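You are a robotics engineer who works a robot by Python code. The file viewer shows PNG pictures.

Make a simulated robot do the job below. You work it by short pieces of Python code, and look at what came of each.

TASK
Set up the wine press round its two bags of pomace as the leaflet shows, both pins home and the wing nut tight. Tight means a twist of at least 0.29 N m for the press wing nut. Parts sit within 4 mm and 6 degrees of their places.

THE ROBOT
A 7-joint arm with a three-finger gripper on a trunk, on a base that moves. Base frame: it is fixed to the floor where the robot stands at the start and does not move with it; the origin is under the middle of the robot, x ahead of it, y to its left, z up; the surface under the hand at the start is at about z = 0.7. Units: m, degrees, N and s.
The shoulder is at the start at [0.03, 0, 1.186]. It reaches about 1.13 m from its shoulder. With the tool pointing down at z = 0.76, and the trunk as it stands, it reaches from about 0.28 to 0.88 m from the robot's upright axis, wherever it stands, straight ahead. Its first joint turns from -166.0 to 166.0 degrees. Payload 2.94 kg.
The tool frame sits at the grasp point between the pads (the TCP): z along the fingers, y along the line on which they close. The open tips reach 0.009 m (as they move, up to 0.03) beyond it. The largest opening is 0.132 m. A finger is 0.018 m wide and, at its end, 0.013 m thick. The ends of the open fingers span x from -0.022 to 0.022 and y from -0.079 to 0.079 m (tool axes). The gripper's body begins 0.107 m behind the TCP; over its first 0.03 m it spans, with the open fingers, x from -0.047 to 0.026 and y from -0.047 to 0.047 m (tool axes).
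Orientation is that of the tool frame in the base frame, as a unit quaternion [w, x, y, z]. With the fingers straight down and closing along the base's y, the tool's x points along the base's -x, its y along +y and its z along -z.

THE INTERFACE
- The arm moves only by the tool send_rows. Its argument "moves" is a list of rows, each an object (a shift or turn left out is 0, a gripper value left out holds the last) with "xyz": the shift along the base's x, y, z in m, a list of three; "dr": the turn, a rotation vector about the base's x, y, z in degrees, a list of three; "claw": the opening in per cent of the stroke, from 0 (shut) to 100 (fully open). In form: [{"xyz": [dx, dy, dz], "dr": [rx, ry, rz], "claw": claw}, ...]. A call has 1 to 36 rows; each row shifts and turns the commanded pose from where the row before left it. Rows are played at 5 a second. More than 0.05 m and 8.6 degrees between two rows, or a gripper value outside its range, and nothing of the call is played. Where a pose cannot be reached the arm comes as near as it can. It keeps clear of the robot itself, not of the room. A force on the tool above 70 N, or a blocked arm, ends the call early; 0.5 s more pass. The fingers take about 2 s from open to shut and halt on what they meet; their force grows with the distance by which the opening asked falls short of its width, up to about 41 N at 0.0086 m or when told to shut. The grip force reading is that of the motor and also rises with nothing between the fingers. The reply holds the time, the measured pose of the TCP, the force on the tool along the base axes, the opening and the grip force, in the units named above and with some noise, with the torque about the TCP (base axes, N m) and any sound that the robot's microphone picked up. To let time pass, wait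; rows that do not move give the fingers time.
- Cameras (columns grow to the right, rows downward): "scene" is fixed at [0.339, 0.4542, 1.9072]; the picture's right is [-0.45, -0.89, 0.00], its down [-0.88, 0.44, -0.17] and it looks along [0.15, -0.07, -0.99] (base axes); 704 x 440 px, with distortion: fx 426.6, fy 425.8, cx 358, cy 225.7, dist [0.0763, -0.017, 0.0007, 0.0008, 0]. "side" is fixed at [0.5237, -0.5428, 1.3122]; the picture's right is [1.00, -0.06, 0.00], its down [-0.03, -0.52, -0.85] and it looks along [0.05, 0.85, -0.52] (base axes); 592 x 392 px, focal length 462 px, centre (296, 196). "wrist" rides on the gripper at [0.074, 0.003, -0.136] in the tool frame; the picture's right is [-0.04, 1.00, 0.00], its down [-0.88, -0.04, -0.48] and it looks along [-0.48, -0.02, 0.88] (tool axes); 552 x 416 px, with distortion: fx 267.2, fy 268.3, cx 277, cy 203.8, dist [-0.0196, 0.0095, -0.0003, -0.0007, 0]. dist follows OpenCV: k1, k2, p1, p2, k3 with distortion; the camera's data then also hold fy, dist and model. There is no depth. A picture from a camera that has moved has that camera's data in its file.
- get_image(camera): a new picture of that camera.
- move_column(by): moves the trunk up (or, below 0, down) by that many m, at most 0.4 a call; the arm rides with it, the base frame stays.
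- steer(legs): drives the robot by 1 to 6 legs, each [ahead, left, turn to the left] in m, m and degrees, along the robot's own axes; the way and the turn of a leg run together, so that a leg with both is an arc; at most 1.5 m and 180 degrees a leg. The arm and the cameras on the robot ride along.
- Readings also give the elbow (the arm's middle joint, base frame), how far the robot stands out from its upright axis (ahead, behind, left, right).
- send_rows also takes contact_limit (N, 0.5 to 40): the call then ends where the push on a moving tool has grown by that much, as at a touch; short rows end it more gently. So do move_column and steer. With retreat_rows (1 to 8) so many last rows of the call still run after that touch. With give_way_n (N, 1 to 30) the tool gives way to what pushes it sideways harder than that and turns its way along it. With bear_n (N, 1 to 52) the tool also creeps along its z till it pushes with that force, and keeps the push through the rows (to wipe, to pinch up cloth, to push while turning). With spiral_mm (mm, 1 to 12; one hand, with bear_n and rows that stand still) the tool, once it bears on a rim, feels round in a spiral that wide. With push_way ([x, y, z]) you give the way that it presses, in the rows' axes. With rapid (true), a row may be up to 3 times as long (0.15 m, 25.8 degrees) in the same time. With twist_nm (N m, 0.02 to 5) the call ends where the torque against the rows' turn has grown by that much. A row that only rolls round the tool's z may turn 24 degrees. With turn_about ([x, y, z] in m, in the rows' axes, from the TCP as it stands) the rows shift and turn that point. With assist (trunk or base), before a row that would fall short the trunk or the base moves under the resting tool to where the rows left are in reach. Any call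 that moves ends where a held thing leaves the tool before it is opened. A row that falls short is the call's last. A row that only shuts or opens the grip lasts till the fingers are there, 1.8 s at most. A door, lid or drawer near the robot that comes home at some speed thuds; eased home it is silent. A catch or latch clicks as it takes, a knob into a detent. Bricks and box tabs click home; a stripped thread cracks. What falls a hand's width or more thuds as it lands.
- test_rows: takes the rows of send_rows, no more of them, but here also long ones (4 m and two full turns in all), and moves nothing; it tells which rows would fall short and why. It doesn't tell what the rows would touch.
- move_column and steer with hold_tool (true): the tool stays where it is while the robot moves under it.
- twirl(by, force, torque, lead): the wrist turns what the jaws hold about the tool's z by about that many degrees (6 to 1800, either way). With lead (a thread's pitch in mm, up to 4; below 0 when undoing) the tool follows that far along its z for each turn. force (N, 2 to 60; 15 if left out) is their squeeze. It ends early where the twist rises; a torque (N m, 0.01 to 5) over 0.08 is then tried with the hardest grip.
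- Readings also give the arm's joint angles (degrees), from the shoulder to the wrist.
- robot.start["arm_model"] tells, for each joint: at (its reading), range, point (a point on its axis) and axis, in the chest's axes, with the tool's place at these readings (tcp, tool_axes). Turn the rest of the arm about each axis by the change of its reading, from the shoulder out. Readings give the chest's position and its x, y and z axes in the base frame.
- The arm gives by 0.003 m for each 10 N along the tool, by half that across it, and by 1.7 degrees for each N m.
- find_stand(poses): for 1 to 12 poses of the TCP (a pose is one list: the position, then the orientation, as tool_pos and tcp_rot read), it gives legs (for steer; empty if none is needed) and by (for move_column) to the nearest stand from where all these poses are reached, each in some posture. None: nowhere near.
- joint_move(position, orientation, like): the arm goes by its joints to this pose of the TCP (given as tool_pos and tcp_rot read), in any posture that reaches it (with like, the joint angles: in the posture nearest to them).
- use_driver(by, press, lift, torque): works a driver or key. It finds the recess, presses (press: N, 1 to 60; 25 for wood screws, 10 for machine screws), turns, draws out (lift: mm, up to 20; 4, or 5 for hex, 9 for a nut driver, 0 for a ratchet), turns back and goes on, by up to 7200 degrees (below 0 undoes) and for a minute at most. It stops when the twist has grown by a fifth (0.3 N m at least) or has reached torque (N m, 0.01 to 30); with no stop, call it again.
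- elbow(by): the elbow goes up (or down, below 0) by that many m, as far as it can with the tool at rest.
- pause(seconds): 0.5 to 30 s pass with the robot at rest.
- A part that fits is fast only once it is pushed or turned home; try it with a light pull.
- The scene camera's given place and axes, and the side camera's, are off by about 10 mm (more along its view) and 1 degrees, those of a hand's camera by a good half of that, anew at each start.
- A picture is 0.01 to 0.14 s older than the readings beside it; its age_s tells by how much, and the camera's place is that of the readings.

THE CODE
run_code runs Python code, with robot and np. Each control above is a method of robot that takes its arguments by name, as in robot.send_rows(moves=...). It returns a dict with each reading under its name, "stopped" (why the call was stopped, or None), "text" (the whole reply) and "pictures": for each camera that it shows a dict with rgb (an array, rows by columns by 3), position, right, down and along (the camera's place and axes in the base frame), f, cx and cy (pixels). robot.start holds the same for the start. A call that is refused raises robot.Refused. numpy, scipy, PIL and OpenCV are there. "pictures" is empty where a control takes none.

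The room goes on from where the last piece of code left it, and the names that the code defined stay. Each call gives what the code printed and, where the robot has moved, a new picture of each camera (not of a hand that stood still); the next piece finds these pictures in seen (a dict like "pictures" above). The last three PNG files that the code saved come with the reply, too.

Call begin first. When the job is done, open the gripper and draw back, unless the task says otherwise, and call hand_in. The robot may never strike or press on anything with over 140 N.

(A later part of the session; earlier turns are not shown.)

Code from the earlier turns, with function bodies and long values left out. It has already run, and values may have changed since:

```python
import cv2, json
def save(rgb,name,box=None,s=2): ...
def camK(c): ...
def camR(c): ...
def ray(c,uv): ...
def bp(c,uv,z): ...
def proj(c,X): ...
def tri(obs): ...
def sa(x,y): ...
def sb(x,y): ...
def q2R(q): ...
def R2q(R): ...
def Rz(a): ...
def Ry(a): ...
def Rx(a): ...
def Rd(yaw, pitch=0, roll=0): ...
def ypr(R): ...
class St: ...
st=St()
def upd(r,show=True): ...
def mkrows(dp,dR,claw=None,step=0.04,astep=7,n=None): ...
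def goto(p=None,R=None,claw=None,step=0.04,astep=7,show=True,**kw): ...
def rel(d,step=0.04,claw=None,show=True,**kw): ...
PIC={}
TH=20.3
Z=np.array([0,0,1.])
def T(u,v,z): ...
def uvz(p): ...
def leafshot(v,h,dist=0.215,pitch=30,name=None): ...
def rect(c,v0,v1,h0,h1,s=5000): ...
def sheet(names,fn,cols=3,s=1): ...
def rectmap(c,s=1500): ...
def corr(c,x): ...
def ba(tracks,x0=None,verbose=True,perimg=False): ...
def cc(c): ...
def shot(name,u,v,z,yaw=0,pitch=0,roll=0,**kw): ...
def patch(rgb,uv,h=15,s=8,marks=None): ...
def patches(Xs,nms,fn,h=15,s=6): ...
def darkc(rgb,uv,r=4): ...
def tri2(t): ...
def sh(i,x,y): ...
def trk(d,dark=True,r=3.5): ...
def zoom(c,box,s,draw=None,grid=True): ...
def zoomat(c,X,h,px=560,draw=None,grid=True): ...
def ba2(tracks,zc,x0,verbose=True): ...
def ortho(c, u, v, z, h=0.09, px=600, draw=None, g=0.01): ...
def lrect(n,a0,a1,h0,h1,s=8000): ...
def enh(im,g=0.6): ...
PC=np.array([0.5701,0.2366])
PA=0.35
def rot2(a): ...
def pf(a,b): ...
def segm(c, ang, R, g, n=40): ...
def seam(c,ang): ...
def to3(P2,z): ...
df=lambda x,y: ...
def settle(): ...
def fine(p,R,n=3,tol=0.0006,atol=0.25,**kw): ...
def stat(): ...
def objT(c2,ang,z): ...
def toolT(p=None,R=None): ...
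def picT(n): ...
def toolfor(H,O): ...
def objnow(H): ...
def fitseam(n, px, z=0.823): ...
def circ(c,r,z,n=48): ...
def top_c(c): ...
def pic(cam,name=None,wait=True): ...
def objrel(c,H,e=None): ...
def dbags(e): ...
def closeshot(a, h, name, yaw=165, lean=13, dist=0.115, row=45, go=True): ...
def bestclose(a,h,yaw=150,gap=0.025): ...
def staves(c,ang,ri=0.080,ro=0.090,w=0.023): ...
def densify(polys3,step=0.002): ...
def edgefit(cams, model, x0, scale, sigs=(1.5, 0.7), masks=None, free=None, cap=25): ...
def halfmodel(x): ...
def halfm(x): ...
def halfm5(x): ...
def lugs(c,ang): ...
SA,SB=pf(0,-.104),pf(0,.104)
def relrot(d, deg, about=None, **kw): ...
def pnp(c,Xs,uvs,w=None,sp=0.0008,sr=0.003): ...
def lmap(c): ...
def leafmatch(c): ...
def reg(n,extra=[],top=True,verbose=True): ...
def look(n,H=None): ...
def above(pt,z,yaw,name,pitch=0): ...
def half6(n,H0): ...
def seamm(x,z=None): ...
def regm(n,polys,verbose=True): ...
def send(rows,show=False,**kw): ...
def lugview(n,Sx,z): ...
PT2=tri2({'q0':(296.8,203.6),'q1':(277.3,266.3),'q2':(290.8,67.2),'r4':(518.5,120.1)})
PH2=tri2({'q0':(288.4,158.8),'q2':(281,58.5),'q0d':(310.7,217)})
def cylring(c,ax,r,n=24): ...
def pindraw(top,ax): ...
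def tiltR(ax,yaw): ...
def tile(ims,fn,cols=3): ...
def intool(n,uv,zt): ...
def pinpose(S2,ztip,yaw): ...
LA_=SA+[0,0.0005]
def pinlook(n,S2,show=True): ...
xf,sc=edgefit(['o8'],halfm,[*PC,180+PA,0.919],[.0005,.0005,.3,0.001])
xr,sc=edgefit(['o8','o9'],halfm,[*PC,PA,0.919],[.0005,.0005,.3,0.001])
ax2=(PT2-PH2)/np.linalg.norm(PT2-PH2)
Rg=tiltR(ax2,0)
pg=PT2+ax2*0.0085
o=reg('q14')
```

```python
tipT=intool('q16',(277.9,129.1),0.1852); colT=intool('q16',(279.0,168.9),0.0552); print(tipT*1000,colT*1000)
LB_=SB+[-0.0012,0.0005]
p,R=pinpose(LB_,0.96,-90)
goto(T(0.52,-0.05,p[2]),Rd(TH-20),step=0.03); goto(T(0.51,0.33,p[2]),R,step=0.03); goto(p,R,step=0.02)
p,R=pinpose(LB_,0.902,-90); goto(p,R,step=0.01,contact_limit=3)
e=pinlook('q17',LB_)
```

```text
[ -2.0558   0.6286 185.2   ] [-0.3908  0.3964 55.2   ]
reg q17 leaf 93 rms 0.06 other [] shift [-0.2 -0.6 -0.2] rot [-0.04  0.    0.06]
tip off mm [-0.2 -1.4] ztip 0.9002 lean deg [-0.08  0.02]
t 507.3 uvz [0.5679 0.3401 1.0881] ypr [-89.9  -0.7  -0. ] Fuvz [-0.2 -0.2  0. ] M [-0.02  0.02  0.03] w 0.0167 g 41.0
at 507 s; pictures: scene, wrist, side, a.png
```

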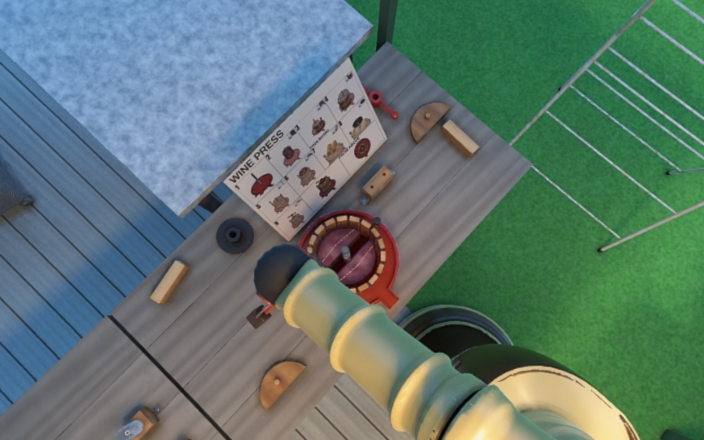

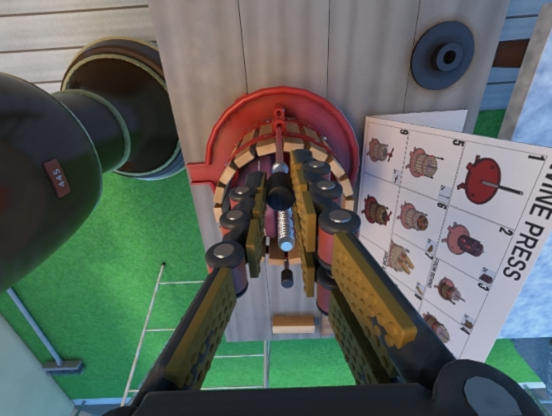

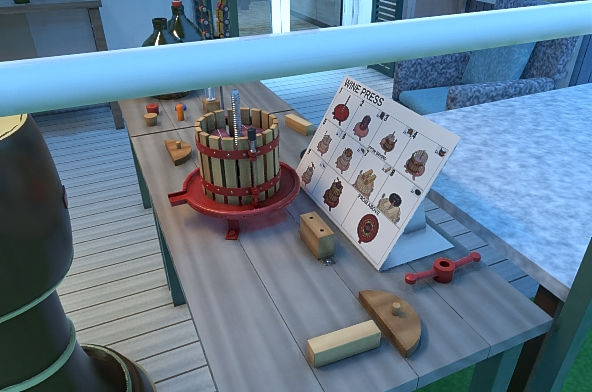

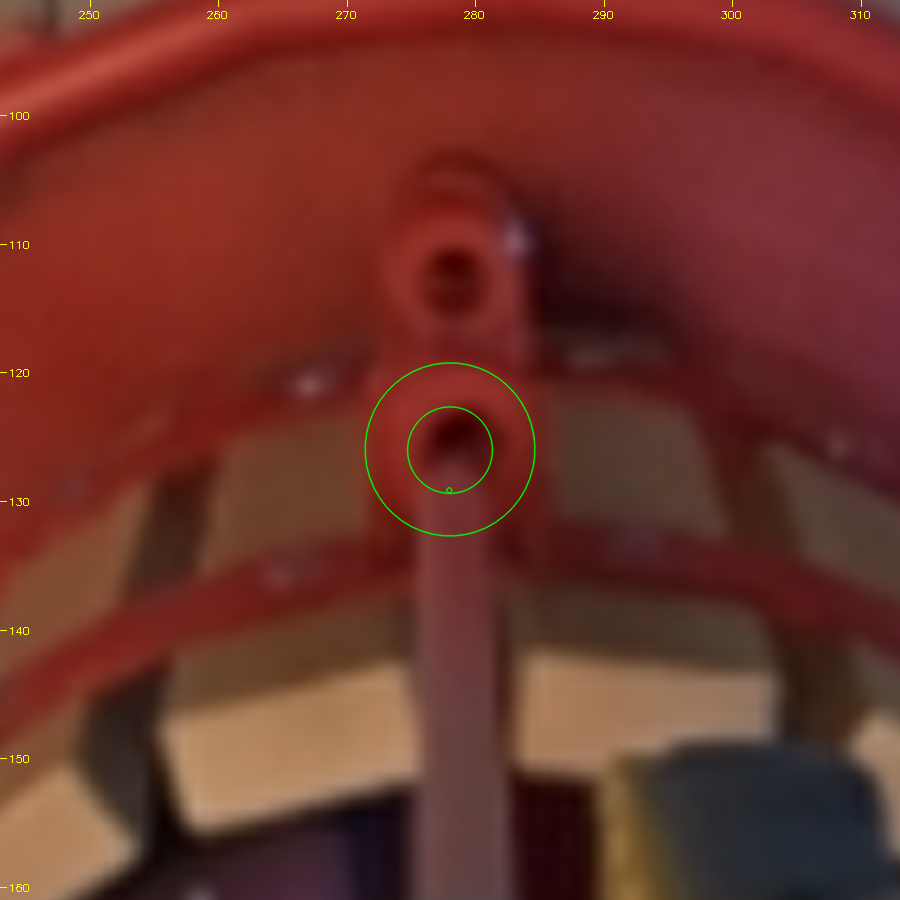

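```python
rel(T(0.0003,0.0014,-0.004),step=0.0015,contact_limit=3); e=pinlook('q18',LB_,False)
if np.abs(e).max()>0.6:
    rel(T(-e[0]/1000,-e[1]/1000,-0.001),step=0.0015,contact_limit=3); e=pinlook('q18',LB_,False)
rel(T(0,0,-0.028),step=0.001,contact_limit=4); e=pinlook('q19',LB_)
```

```text
reg q18 leaf 91 rms 0.06 other [] shift [-0.4 -0.3 -0.3] rot [-0.04 -0.08 -0.04]
tip off mm [0.1 0.6] ztip 0.8962 lean deg [-0.11  0.02]
t 508.8 uvz [0.5682 0.3418 1.0854] ypr [-89.9  -0.7  -0. ] Fuvz [ 0.1 -0.4 -0.4] M [ 0.02 -0.04 -0.02] w 0.0167 g 40.7  
reg q18 leaf 91 rms 0.05 other [] shift [-0.1  0.  -0.3] rot [ 0.05 -0.08  0.04]
tip off mm [ 0.5 -0.3] ztip 0.8957 lean deg [-0.15 -0.01]
t 509.9 uvz [0.5684 0.3409 1.0839] ypr [-89.9  -0.7   0. ] Fuvz [-0.2 -0.  -0.3] M [0.05 0.04 0.02] w 0.0167 g 41.2  
reg q19 leaf 88 rms 0.06 other [] shift [-0.2 -0.2 -0.3] rot [-0.   -0.12  0.05]
tip off mm [ 0.4 -0.4] ztip 0.8674 lean deg [-0.1  -0.02]
t 516.4 uvz [0.5677 0.3406 1.0555] ypr [-90.   -0.7  -0. ] Fuvz [ 0.1  0.4 -0.2] M [0.   0.01 0.  ] w 0.0167 g 41.0
at 516 s; pictures: scene, wrist, side, a.png
```

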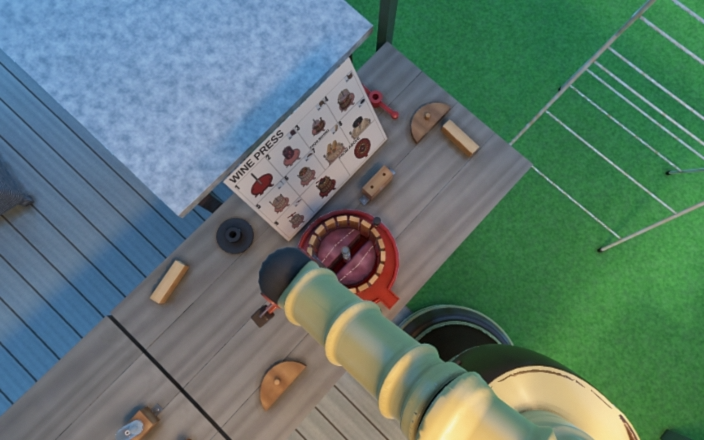

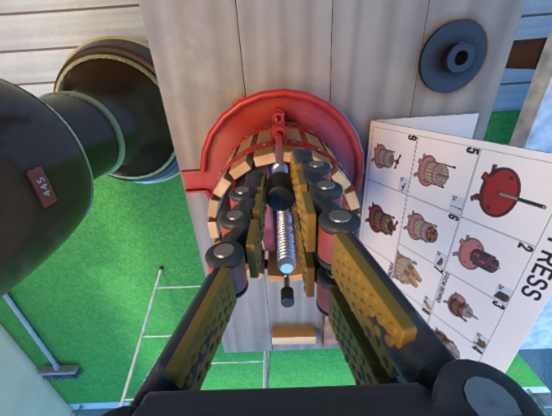

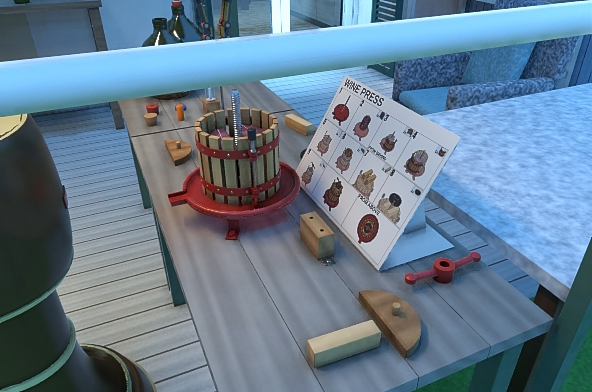

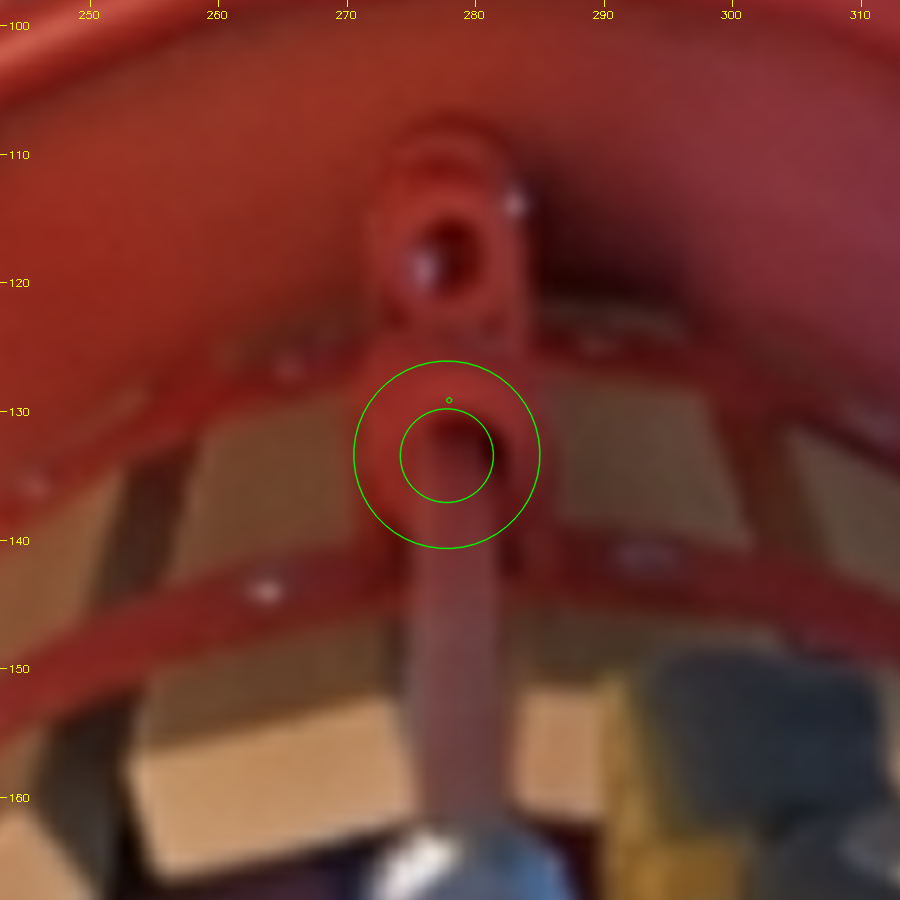

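```python
LB_=SB+[-0.0005,0.0003]
rel(T(0.0003,0.0002,-0.056),step=0.003,contact_limit=4); e=pinlook('q20',LB_,False)
rel(T(-e[0]/2000,-e[1]/2000,-0.036),step=0.001,contact_limit=4); e=pinlook('q21',SB,False)
tile([zoomat('q21',T(*SB,0.85),55,900)],'a.png',1)
```

```text
reg q20 leaf 73 rms 0.08 other [[-0.2, 0.1]] shift [-0.6 -0.8  0.2] rot [-0.02 -0.11  0.06]
tip off mm [-1.8  0.6] ztip 0.8123 lean deg [ 0.27 -0.04]
t 521.2 uvz [0.5681 0.3419 0.9993] ypr [-89.9  -0.7  -0.4] Fuvz [ 0.2  0.  -0.2] M [-0.    0.02  0.01] w 0.0167 g 41.0  
reg q21 leaf 59 rms 0.08 other [[-0.1, -0.0]] shift [-0.8 -0.3 -0.5] rot [ 0.08 -0.08 -0.01]
tip off mm [-2.8  0.6] ztip 0.7765 lean deg [ 0.3  -0.03]
t 529.9 uvz [0.5683 0.3405 0.9655] ypr [-89.9  -0.7  -0.4] Fuvz [ 0.1 -0.1 -0.1] M [ 0.    0.   -0.02] w 0.0167 g 40.6
at 530 s; pictures: scene, wrist, side, a.png
```

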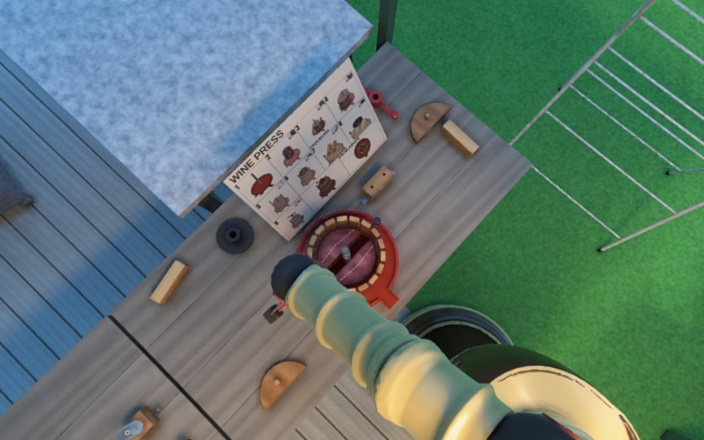

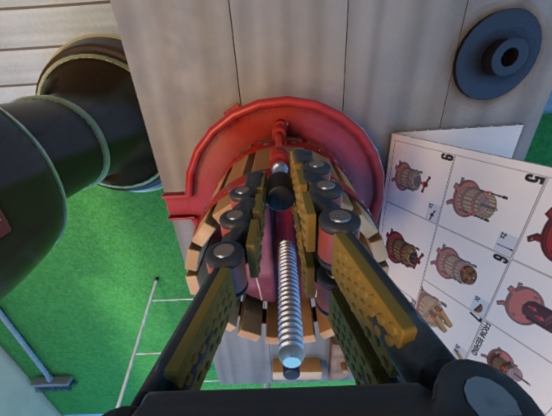

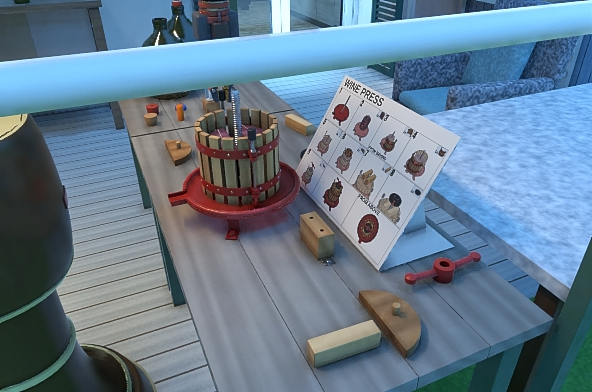

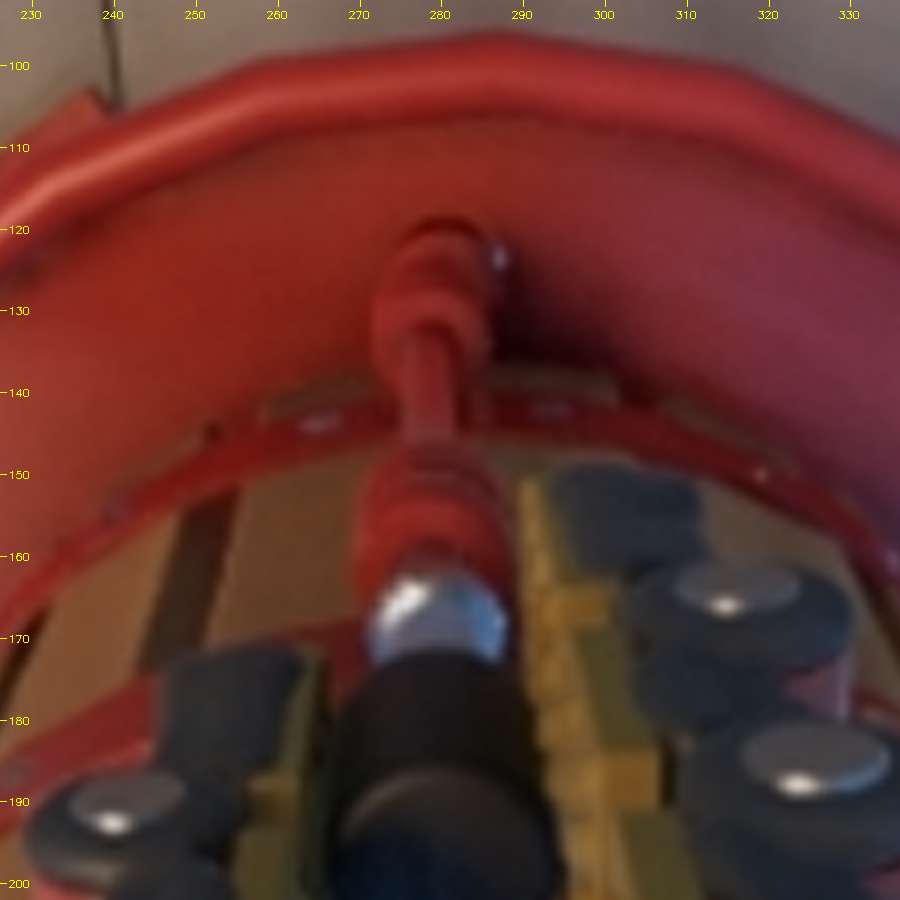

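```python
rel(T(0.0028,-0.0004,-0.001),step=0.0007); e=pinlook('q22',SB,False)
for i in range(2):
    if abs(e[0])>0.7:
        rel(T(-e[0]/1000,0,0),step=0.0005); e=pinlook('q22',SB,False)
tile([enh(zoomat('q22',T(*SB,0.82),30,900,[circ(SB,0.008,0.768),[PIC['q22']['tp']+PIC['q22']['tR']@tipT]]),0.7)],'a.png',1)
```

```text
reg q22 leaf 59 rms 0.08 other [[-0.1, 0.0]] shift [-0.3 -0.4 -0.2] rot [ 0.03 -0.02  0.  ]
tip off mm [-1.6  0.1] ztip 0.7753 lean deg [0.52 0.01]
t 531.5 uvz [0.5689 0.3412 0.9637] ypr [-89.9  -0.7  -0.6] Fuvz [-1.5 -0.6 -0.7] M [-0.02  0.14  0.01] w 0.0167 g 40.6  
reg q22 leaf 57 rms 0.08 other [[-0.1, 0.0]] shift [-0.2 -1.   0.1] rot [0.05 0.05 0.12]
tip off mm [0.9 0.3] ztip 0.7754 lean deg [ 0.4  -0.24]
t 533.0 uvz [0.5723 0.3409 0.9635] ypr [-89.9  -0.8  -0.4] Fuvz [-1.4  1.1 -0.8] M [ 0.11  0.09 -0.04] w 0.0167 g 41.1  
reg q22 leaf 57 rms 0.08 other [[-0.1, 0.0]] shift [-0.2 -0.9  0.1] rot [0.05 0.05 0.12]
tip off mm [0.9 0.2] ztip 0.7754 lean deg [ 0.4  -0.22]
t 534.0 uvz [0.5723 0.3409 0.9636] ypr [-89.9  -0.8  -0.4] Fuvz [-0.6  1.4 -0.5] M [0.12 0.08 0.01] w 0.0167 g 41.0
at 534 s; pictures: scene, wrist, side, a.png
```

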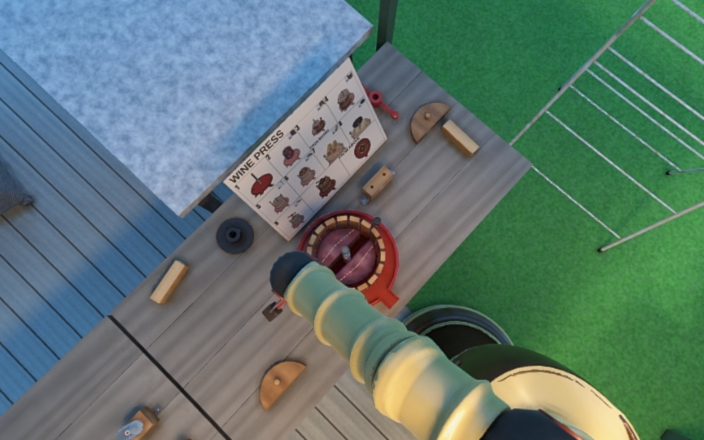

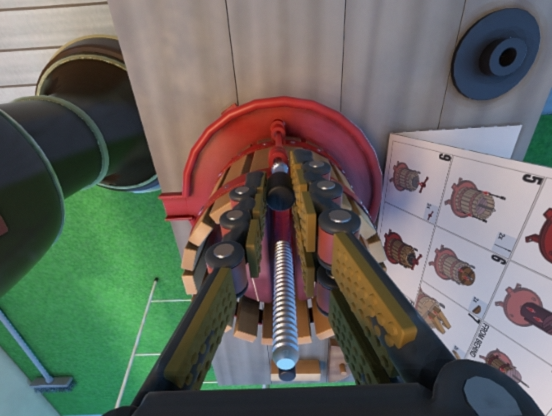

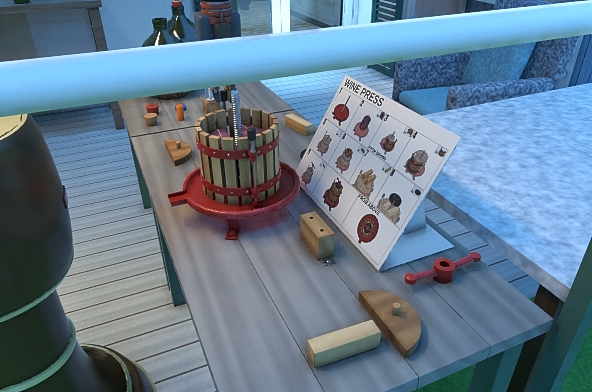

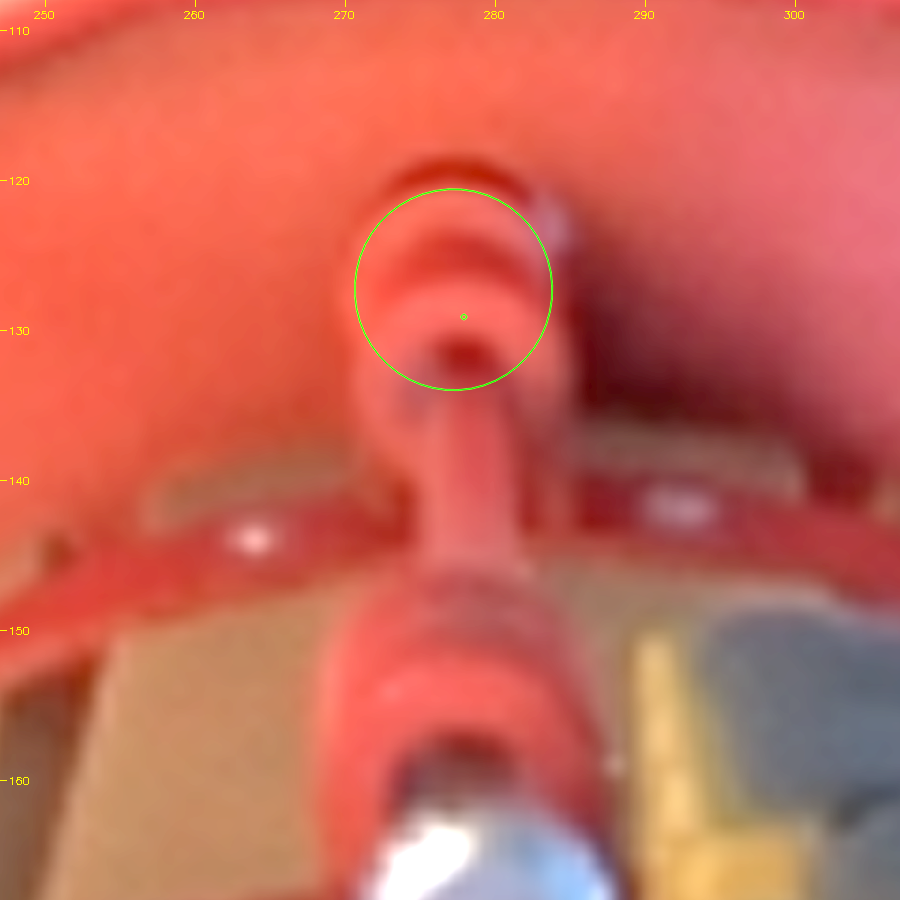

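```python
r=rel(T(-0.0003,0.0003,-0.02),step=0.001,contact_limit=6); e=pinlook('q23',SB,False)
```

```text
STOP: stopped in row 17: the force on the tool changed by as much as was asked; the commanded pose now lies on the r | F [-0.8  0.3 -1.2]
{'stopped in row 17': "the force on the tool changed by as much as was asked; the commanded pose now lies on the row's line, as far along as the tool got"}
reg q23 leaf 55 rms 0.42 other [] shift [-0.3 -0.3 -0.1] rot [-0.01 -0.02  0.05]
tip off mm [ 1.4 -0. ] ztip 0.7622 lean deg [ 0.29 -0.05]
t 538.4 uvz [0.5718 0.3404 0.9498] ypr [-90.1  -0.7  -0.2] Fuvz [-0.4  1.  -0.8] M [0.03 0.04 0.02] w 0.0167 g 41.1
at 538 s; pictures: scene, wrist, side
```

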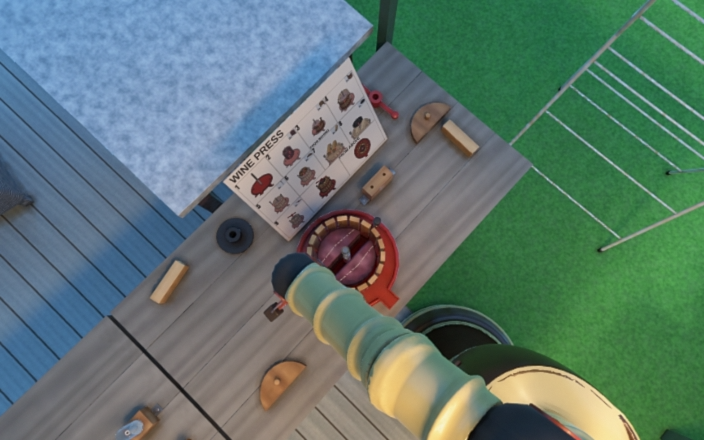

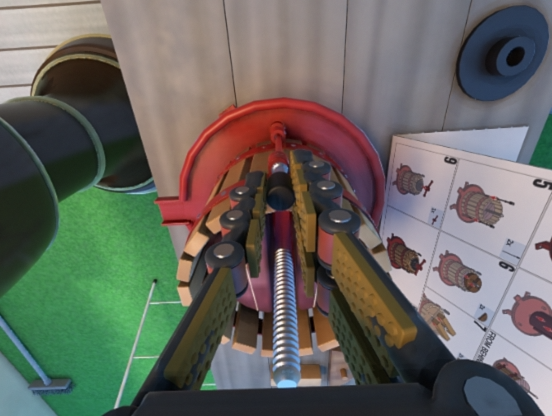

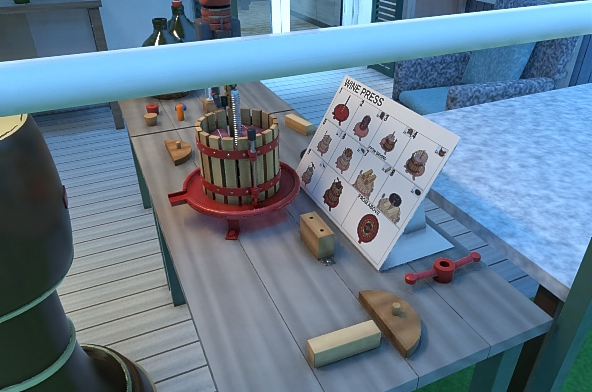

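```python
r=rel(T(-0.0005,0,-0.0035),step=0.001); e=pinlook('q24',SB,False)
rel(T(0,0,0.003),step=0.001); settle(); stat()
send([{'claw':17}]); send([{'claw':28}]); settle(); stat()
rel([0,0,0.04],step=0.01,contact_limit=3)
goto(T(0.57,0.44,1.0),None,claw=90)
shot('q25',0.57,0.46,0.90,-90,25); reg('q25')
tile([zoomat('q25',T(*SB,0.85),90,1000,[circ(SB,0.008,0.768),circ(SB,0.0085,0.9425)])],'a.png',1)
```

```text
reg q24 leaf 55 rms 0.46 other [] shift [-0.5 -0.2 -0.1] rot [-0.   -0.1   0.12]
tip off mm [1.6 0.1] ztip 0.7618 lean deg [ 0.17 -0.12]
t 539.8 uvz [0.5717 0.3403 0.9494] ypr [-89.9  -0.9  -0.2] Fuvz [-1.6  1.6  7.4] M [0.1  0.06 0.  ] w 0.0167 g 40.9  
t 541.0 uvz [0.5718 0.3405 0.9495] ypr [-90.1  -0.7  -0.5] Fuvz [-0.9 -0.4  2.3] M [-0.03  0.04  0.  ] w 0.0167 g 41.0  
t 543.1 uvz [0.5714 0.3395 0.9495] ypr [-90.1  -0.5  -0.1] Fuvz [-0.8  0.   1.4] M [-0.02 -0.03 -0.03] w 0.0363 g 0.0  
q25 [0.571  0.46   0.8967] [-69.9  25.1   0.2] [-0.32, 0.31, -0.02] None
reg q25 leaf 39 rms 0.23 other [] shift [-0.2  0.   0.1] rot [ 0.04 -0.04  0.03]
at 549 s; pictures: scene, wrist, side, a.png
```

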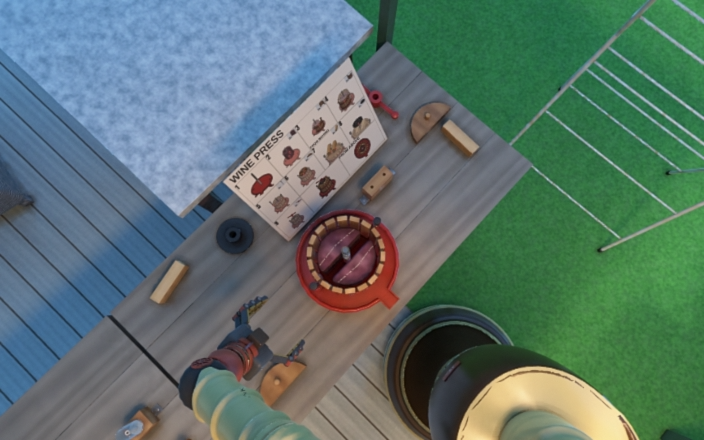

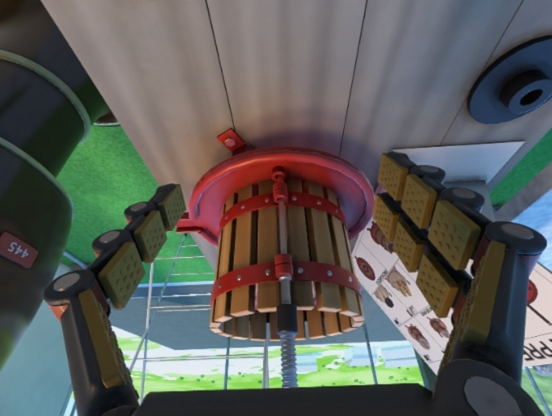

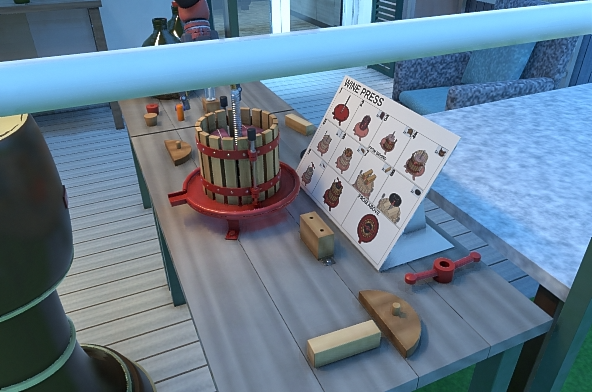

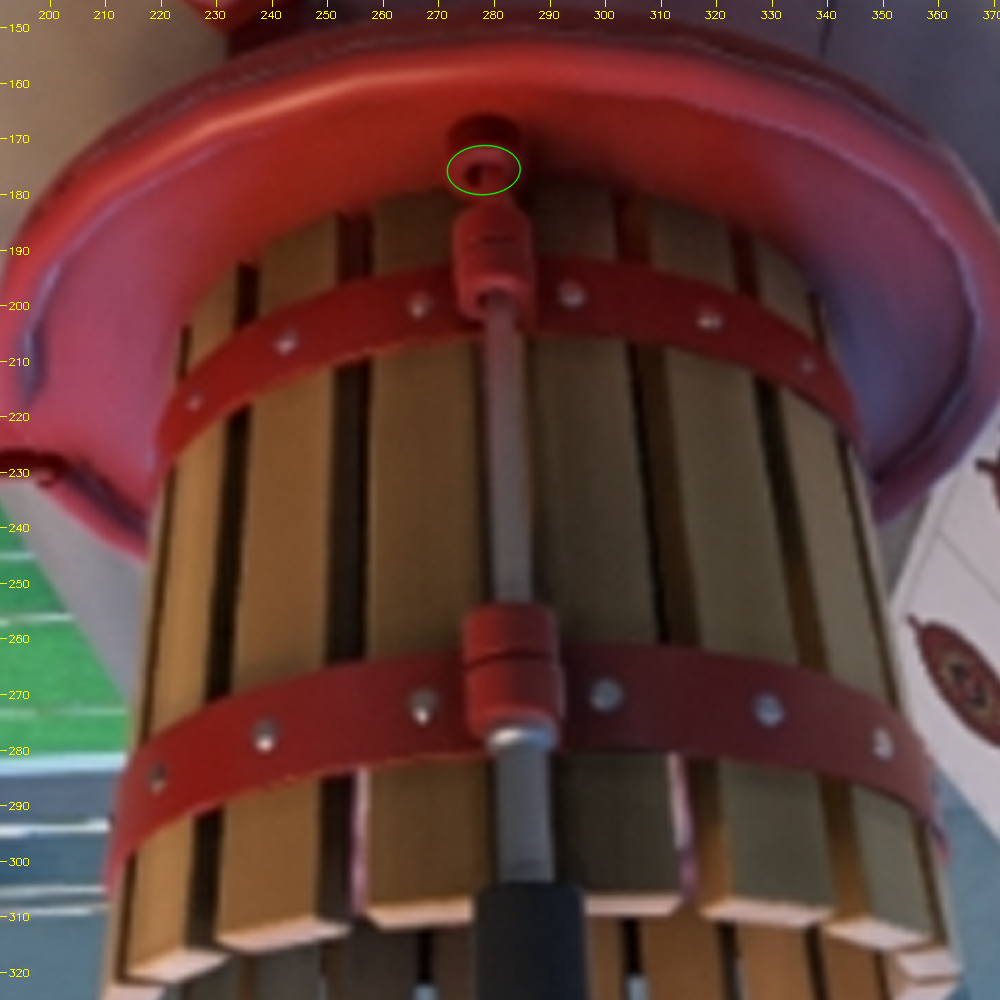

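```python
def knob(c,ang,k): return np.array(c)+rot2(ang)@[k,0]
def platem(x):  # cx,cy,ang,ztop,R,g,knob offset,knob top,knob r
    return [to3(segm(x[:2],x[2],x[4],x[5],30),x[3]),circ(knob(x[:2],x[2],x[6]),x[8],x[7],16)]
goto(T(0.55,0.52,0.95),Rd(TH))
shot('u0',0.545,0.59,0.83,0)
shot('u1',0.49,0.53,0.83,70)
sc_=[.001,.001,.5,.001,.0005,.0005,.0005,.001,.0003]
xp2,sc=edgefit(['l1','l3','l4','u0','u1'],platem,[0.4475,0.589,0.5,0.718,0.074,0.009,0.04,0.74,0.0065],sc_,sigs=(2,1,0.7)); print(xp2,sc)
xp2,sc=edgefit(['l1','l3','l4','u0','u1'],platem,xp2,sc_,sigs=(1,0.7)); print(xp2,sc)
xp1,sc=edgefit(['r4','r5','fw100','r2','q14'],platem,[0.655,-0.232,0.3,*xp2[3:]],sc_,sigs=(2,1,0.7)); print(xp1,sc)
tile([zoomat(n,T(0.485,0.589,0.72),100,900,platem(xp2)) for n in ['u0','u1']],'a.png',2)
```

```text
u0 [0.5431 0.5881 0.8305] [20.5  0.3 -0.3] [-0.15, 0.2, 0.01] None
u1 [0.4915 0.5317 0.8288] [90.2 -0.4  0.2] [-0.17, 0.05, 0.08] None
[0.4468 0.589  0.5722 0.7167 0.0746 0.0101 0.039  0.7371 0.0064] 1.3766652440988731
[0.4468 0.589  0.5614 0.7167 0.0746 0.0101 0.039  0.7371 0.0064] 1.3752353166978608
[ 0.655  -0.2316  0.2258  0.7165  0.0754  0.0106  0.0398  0.7368  0.0067] 1.2652729501154512
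at 558 s; pictures: scene, wrist, side, a.png
```

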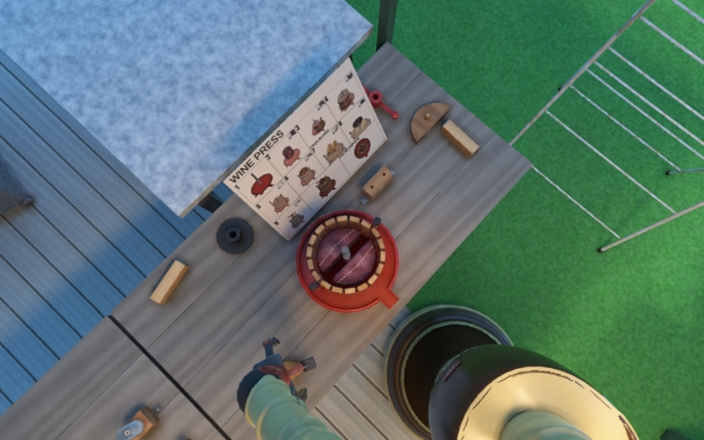

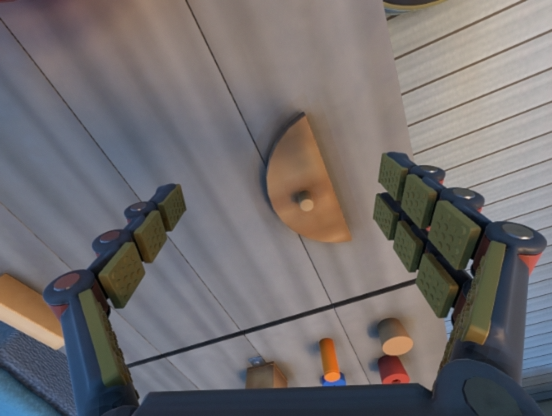

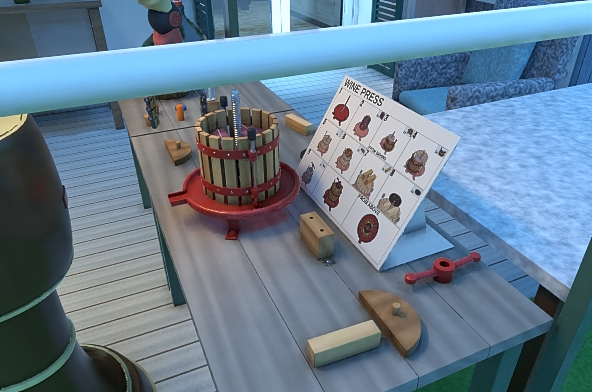

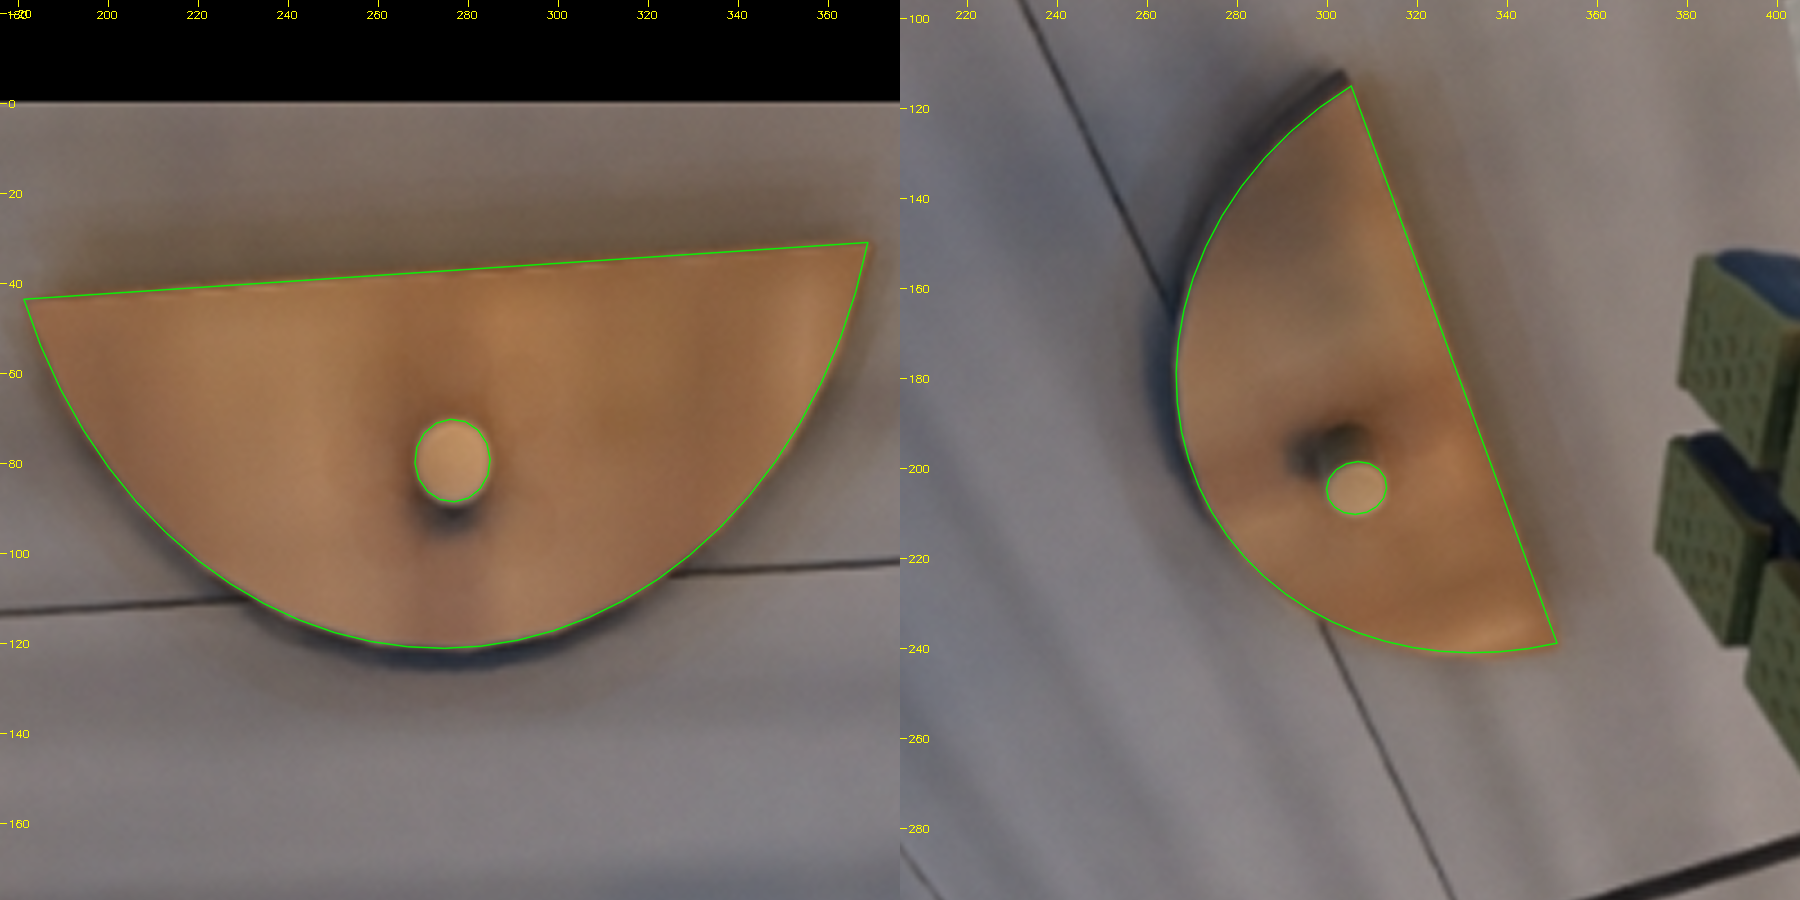

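```python
PS=[0.075,0.0105,0.0395]
def plate4(x): return platem([*x[:4],*PS,x[3]+0.0203,0.0066])
k2=knob(xp2[:2],xp2[2],PS[2]+0.0); k2=knob(xp2[:2],xp2[2],xp2[6])
Rg=Rd(TH+180+xp2[2])
goto(T(k2[0],k2[1],0.83),Rd(TH+130),claw=30); goto(T(k2[0],k2[1],0.785),Rg)
pic('wrist','u2'); stat(); print(st.r['joint angles'])
x,sc=edgefit(['u2'],plate4,[*(k2-rot2(xp2[2])@[PS[2],0]),xp2[2],0.717],[.001,.001,.5,0.001]); print(x,sc)
tile([zoomat('u2',T(*k2,0.72),130,900,plate4(x))],'a.png',1)
```

```text
t 563.3 uvz [0.4887 0.5904 0.7839] ypr [-179.6    0.2   -0.3] Fuvz [-0.2 -0.1 -0. ] M [-0.   -0.03  0.02] w 0.0391 g 0.1  
[-34.8, 32.9, 37.5, 83.2, 3.4, 26.1, -148.6]
[ 0.4464  0.5885 -0.0508  0.7163] 1.1663397114078415
at 563 s; pictures: scene, wrist, side, a.png
```

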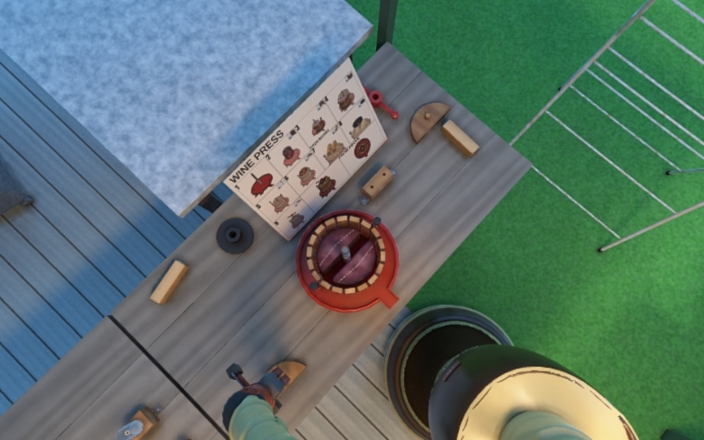

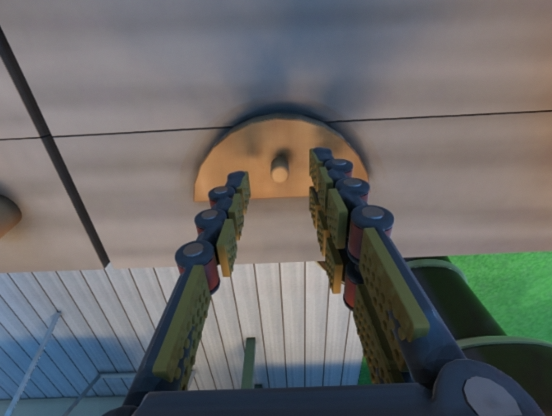

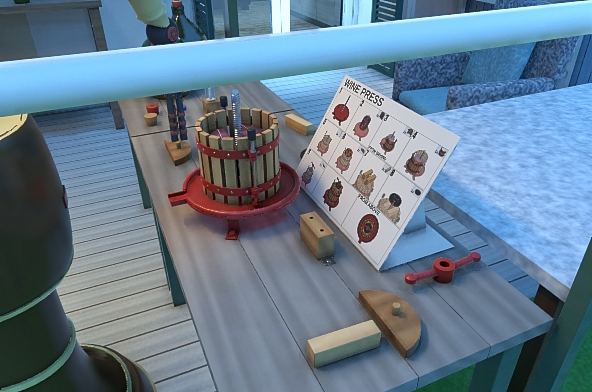

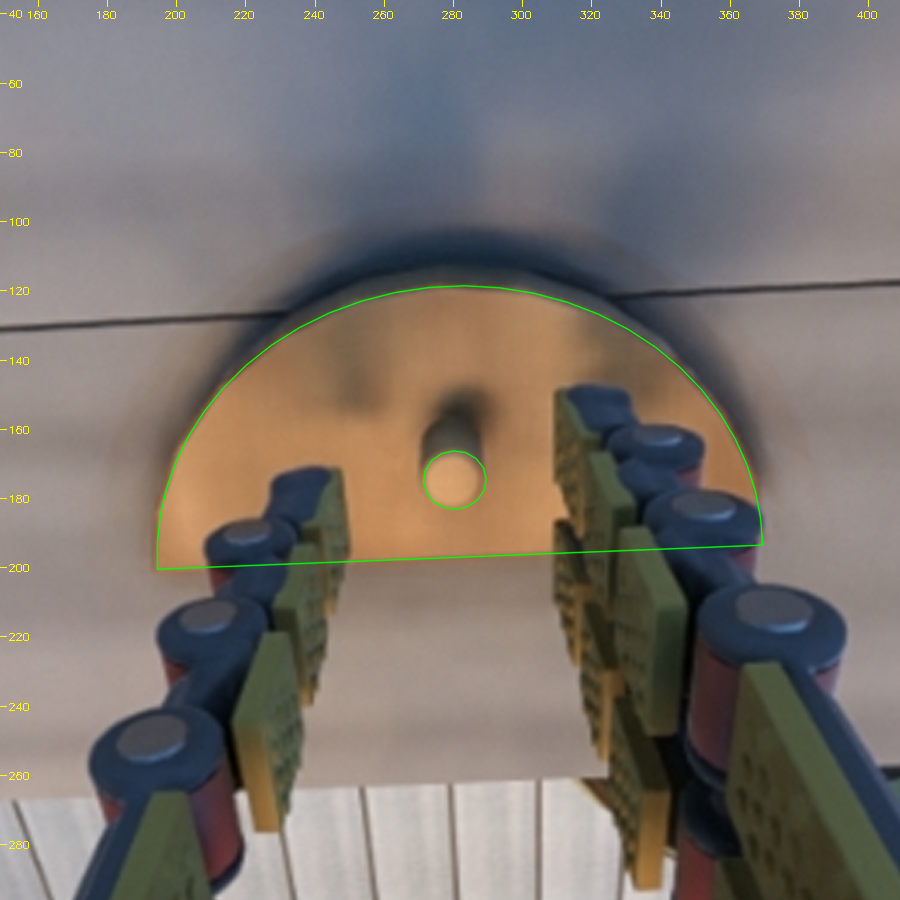

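```python
k2=knob(x[:2],x[2],PS[2]); d=T(*k2,0.7495)-PIC['u2']['tp']; print(uvz(d))
rel(d,step=0.01,contact_limit=4); settle(); stat()
send([{'claw':15}]); send([{'claw':0}]); pic('wrist','u3'); stat()
rel([0,0,0.03],step=0.01); pic('wrist','u4'); stat()
cm=np.full((416,552),255,np.uint8)
cv2.fillPoly(cm,[np.array([(160,385),(208,248),(228,188),(250,168),(272,168),(270,280),(215,390)]),np.array([(286,146),(312,146),(340,185),(362,215),(420,330),(460,365),(340,390),(296,290)])],0)
dz=PIC['u4']['tp'][2]-PIC['u3']['tp'][2]
xa,sc=edgefit(['u3'],plate4,x,[.001,.001,.5,0.001],masks=[cm]); print(xa,sc)
xb,sc=edgefit(['u4'],plate4,xa+[0,0,0,dz],[.001,.001,.5,0.001],masks=[cm]); print(xb,sc)
tile([zoom('u3',(150,90,410,260),3.5,plate4(xa)),zoom('u4',(150,90,410,260),3.5,plate4(xb))],'a.png',2)
Hp=np.linalg.inv(picT('u4'))@objT(xb[:2],xb[2],xb[3]-0.017); print(Hp)
```

```text
[-0.0026 -0.0008 -0.0343]
t 565.5 uvz [0.4875 0.5877 0.7513] ypr [-179.6    0.2   -0.3] Fuvz [-0.4  0.4  1.8] M [-0.04 -0.03 -0.03] w 0.0391 g 0.1  
t 568.0 uvz [0.487  0.589  0.7504] ypr [-179.7   -0.1    0. ] Fuvz [ 0.2 -0.4  0.3] M [-0.03  0.   -0.02] w 0.0128 g 40.9  
t 569.5 uvz [0.4856 0.5881 0.7803] ypr [-179.7    0.2   -0.2] Fuvz [ 0.2 -0.1 -0.9] M [0.02 0.03 0.01] w 0.0123 g 40.6  
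[0.447  0.5862 2.1345 0.717 ] 0.8572675259817346
[0.4475 0.5843 2.262  0.7421] 0.588957025374368
[[ 0.9994 -0.0339 -0.0036 -0.0366]
 [-0.0339 -0.9994 -0.0027  0.003 ]
 [-0.0035  0.0028 -1.      0.0554]
 [ 0.      0.      0.      1.    ]]
at 570 s; pictures: scene, wrist, side, a.png
```

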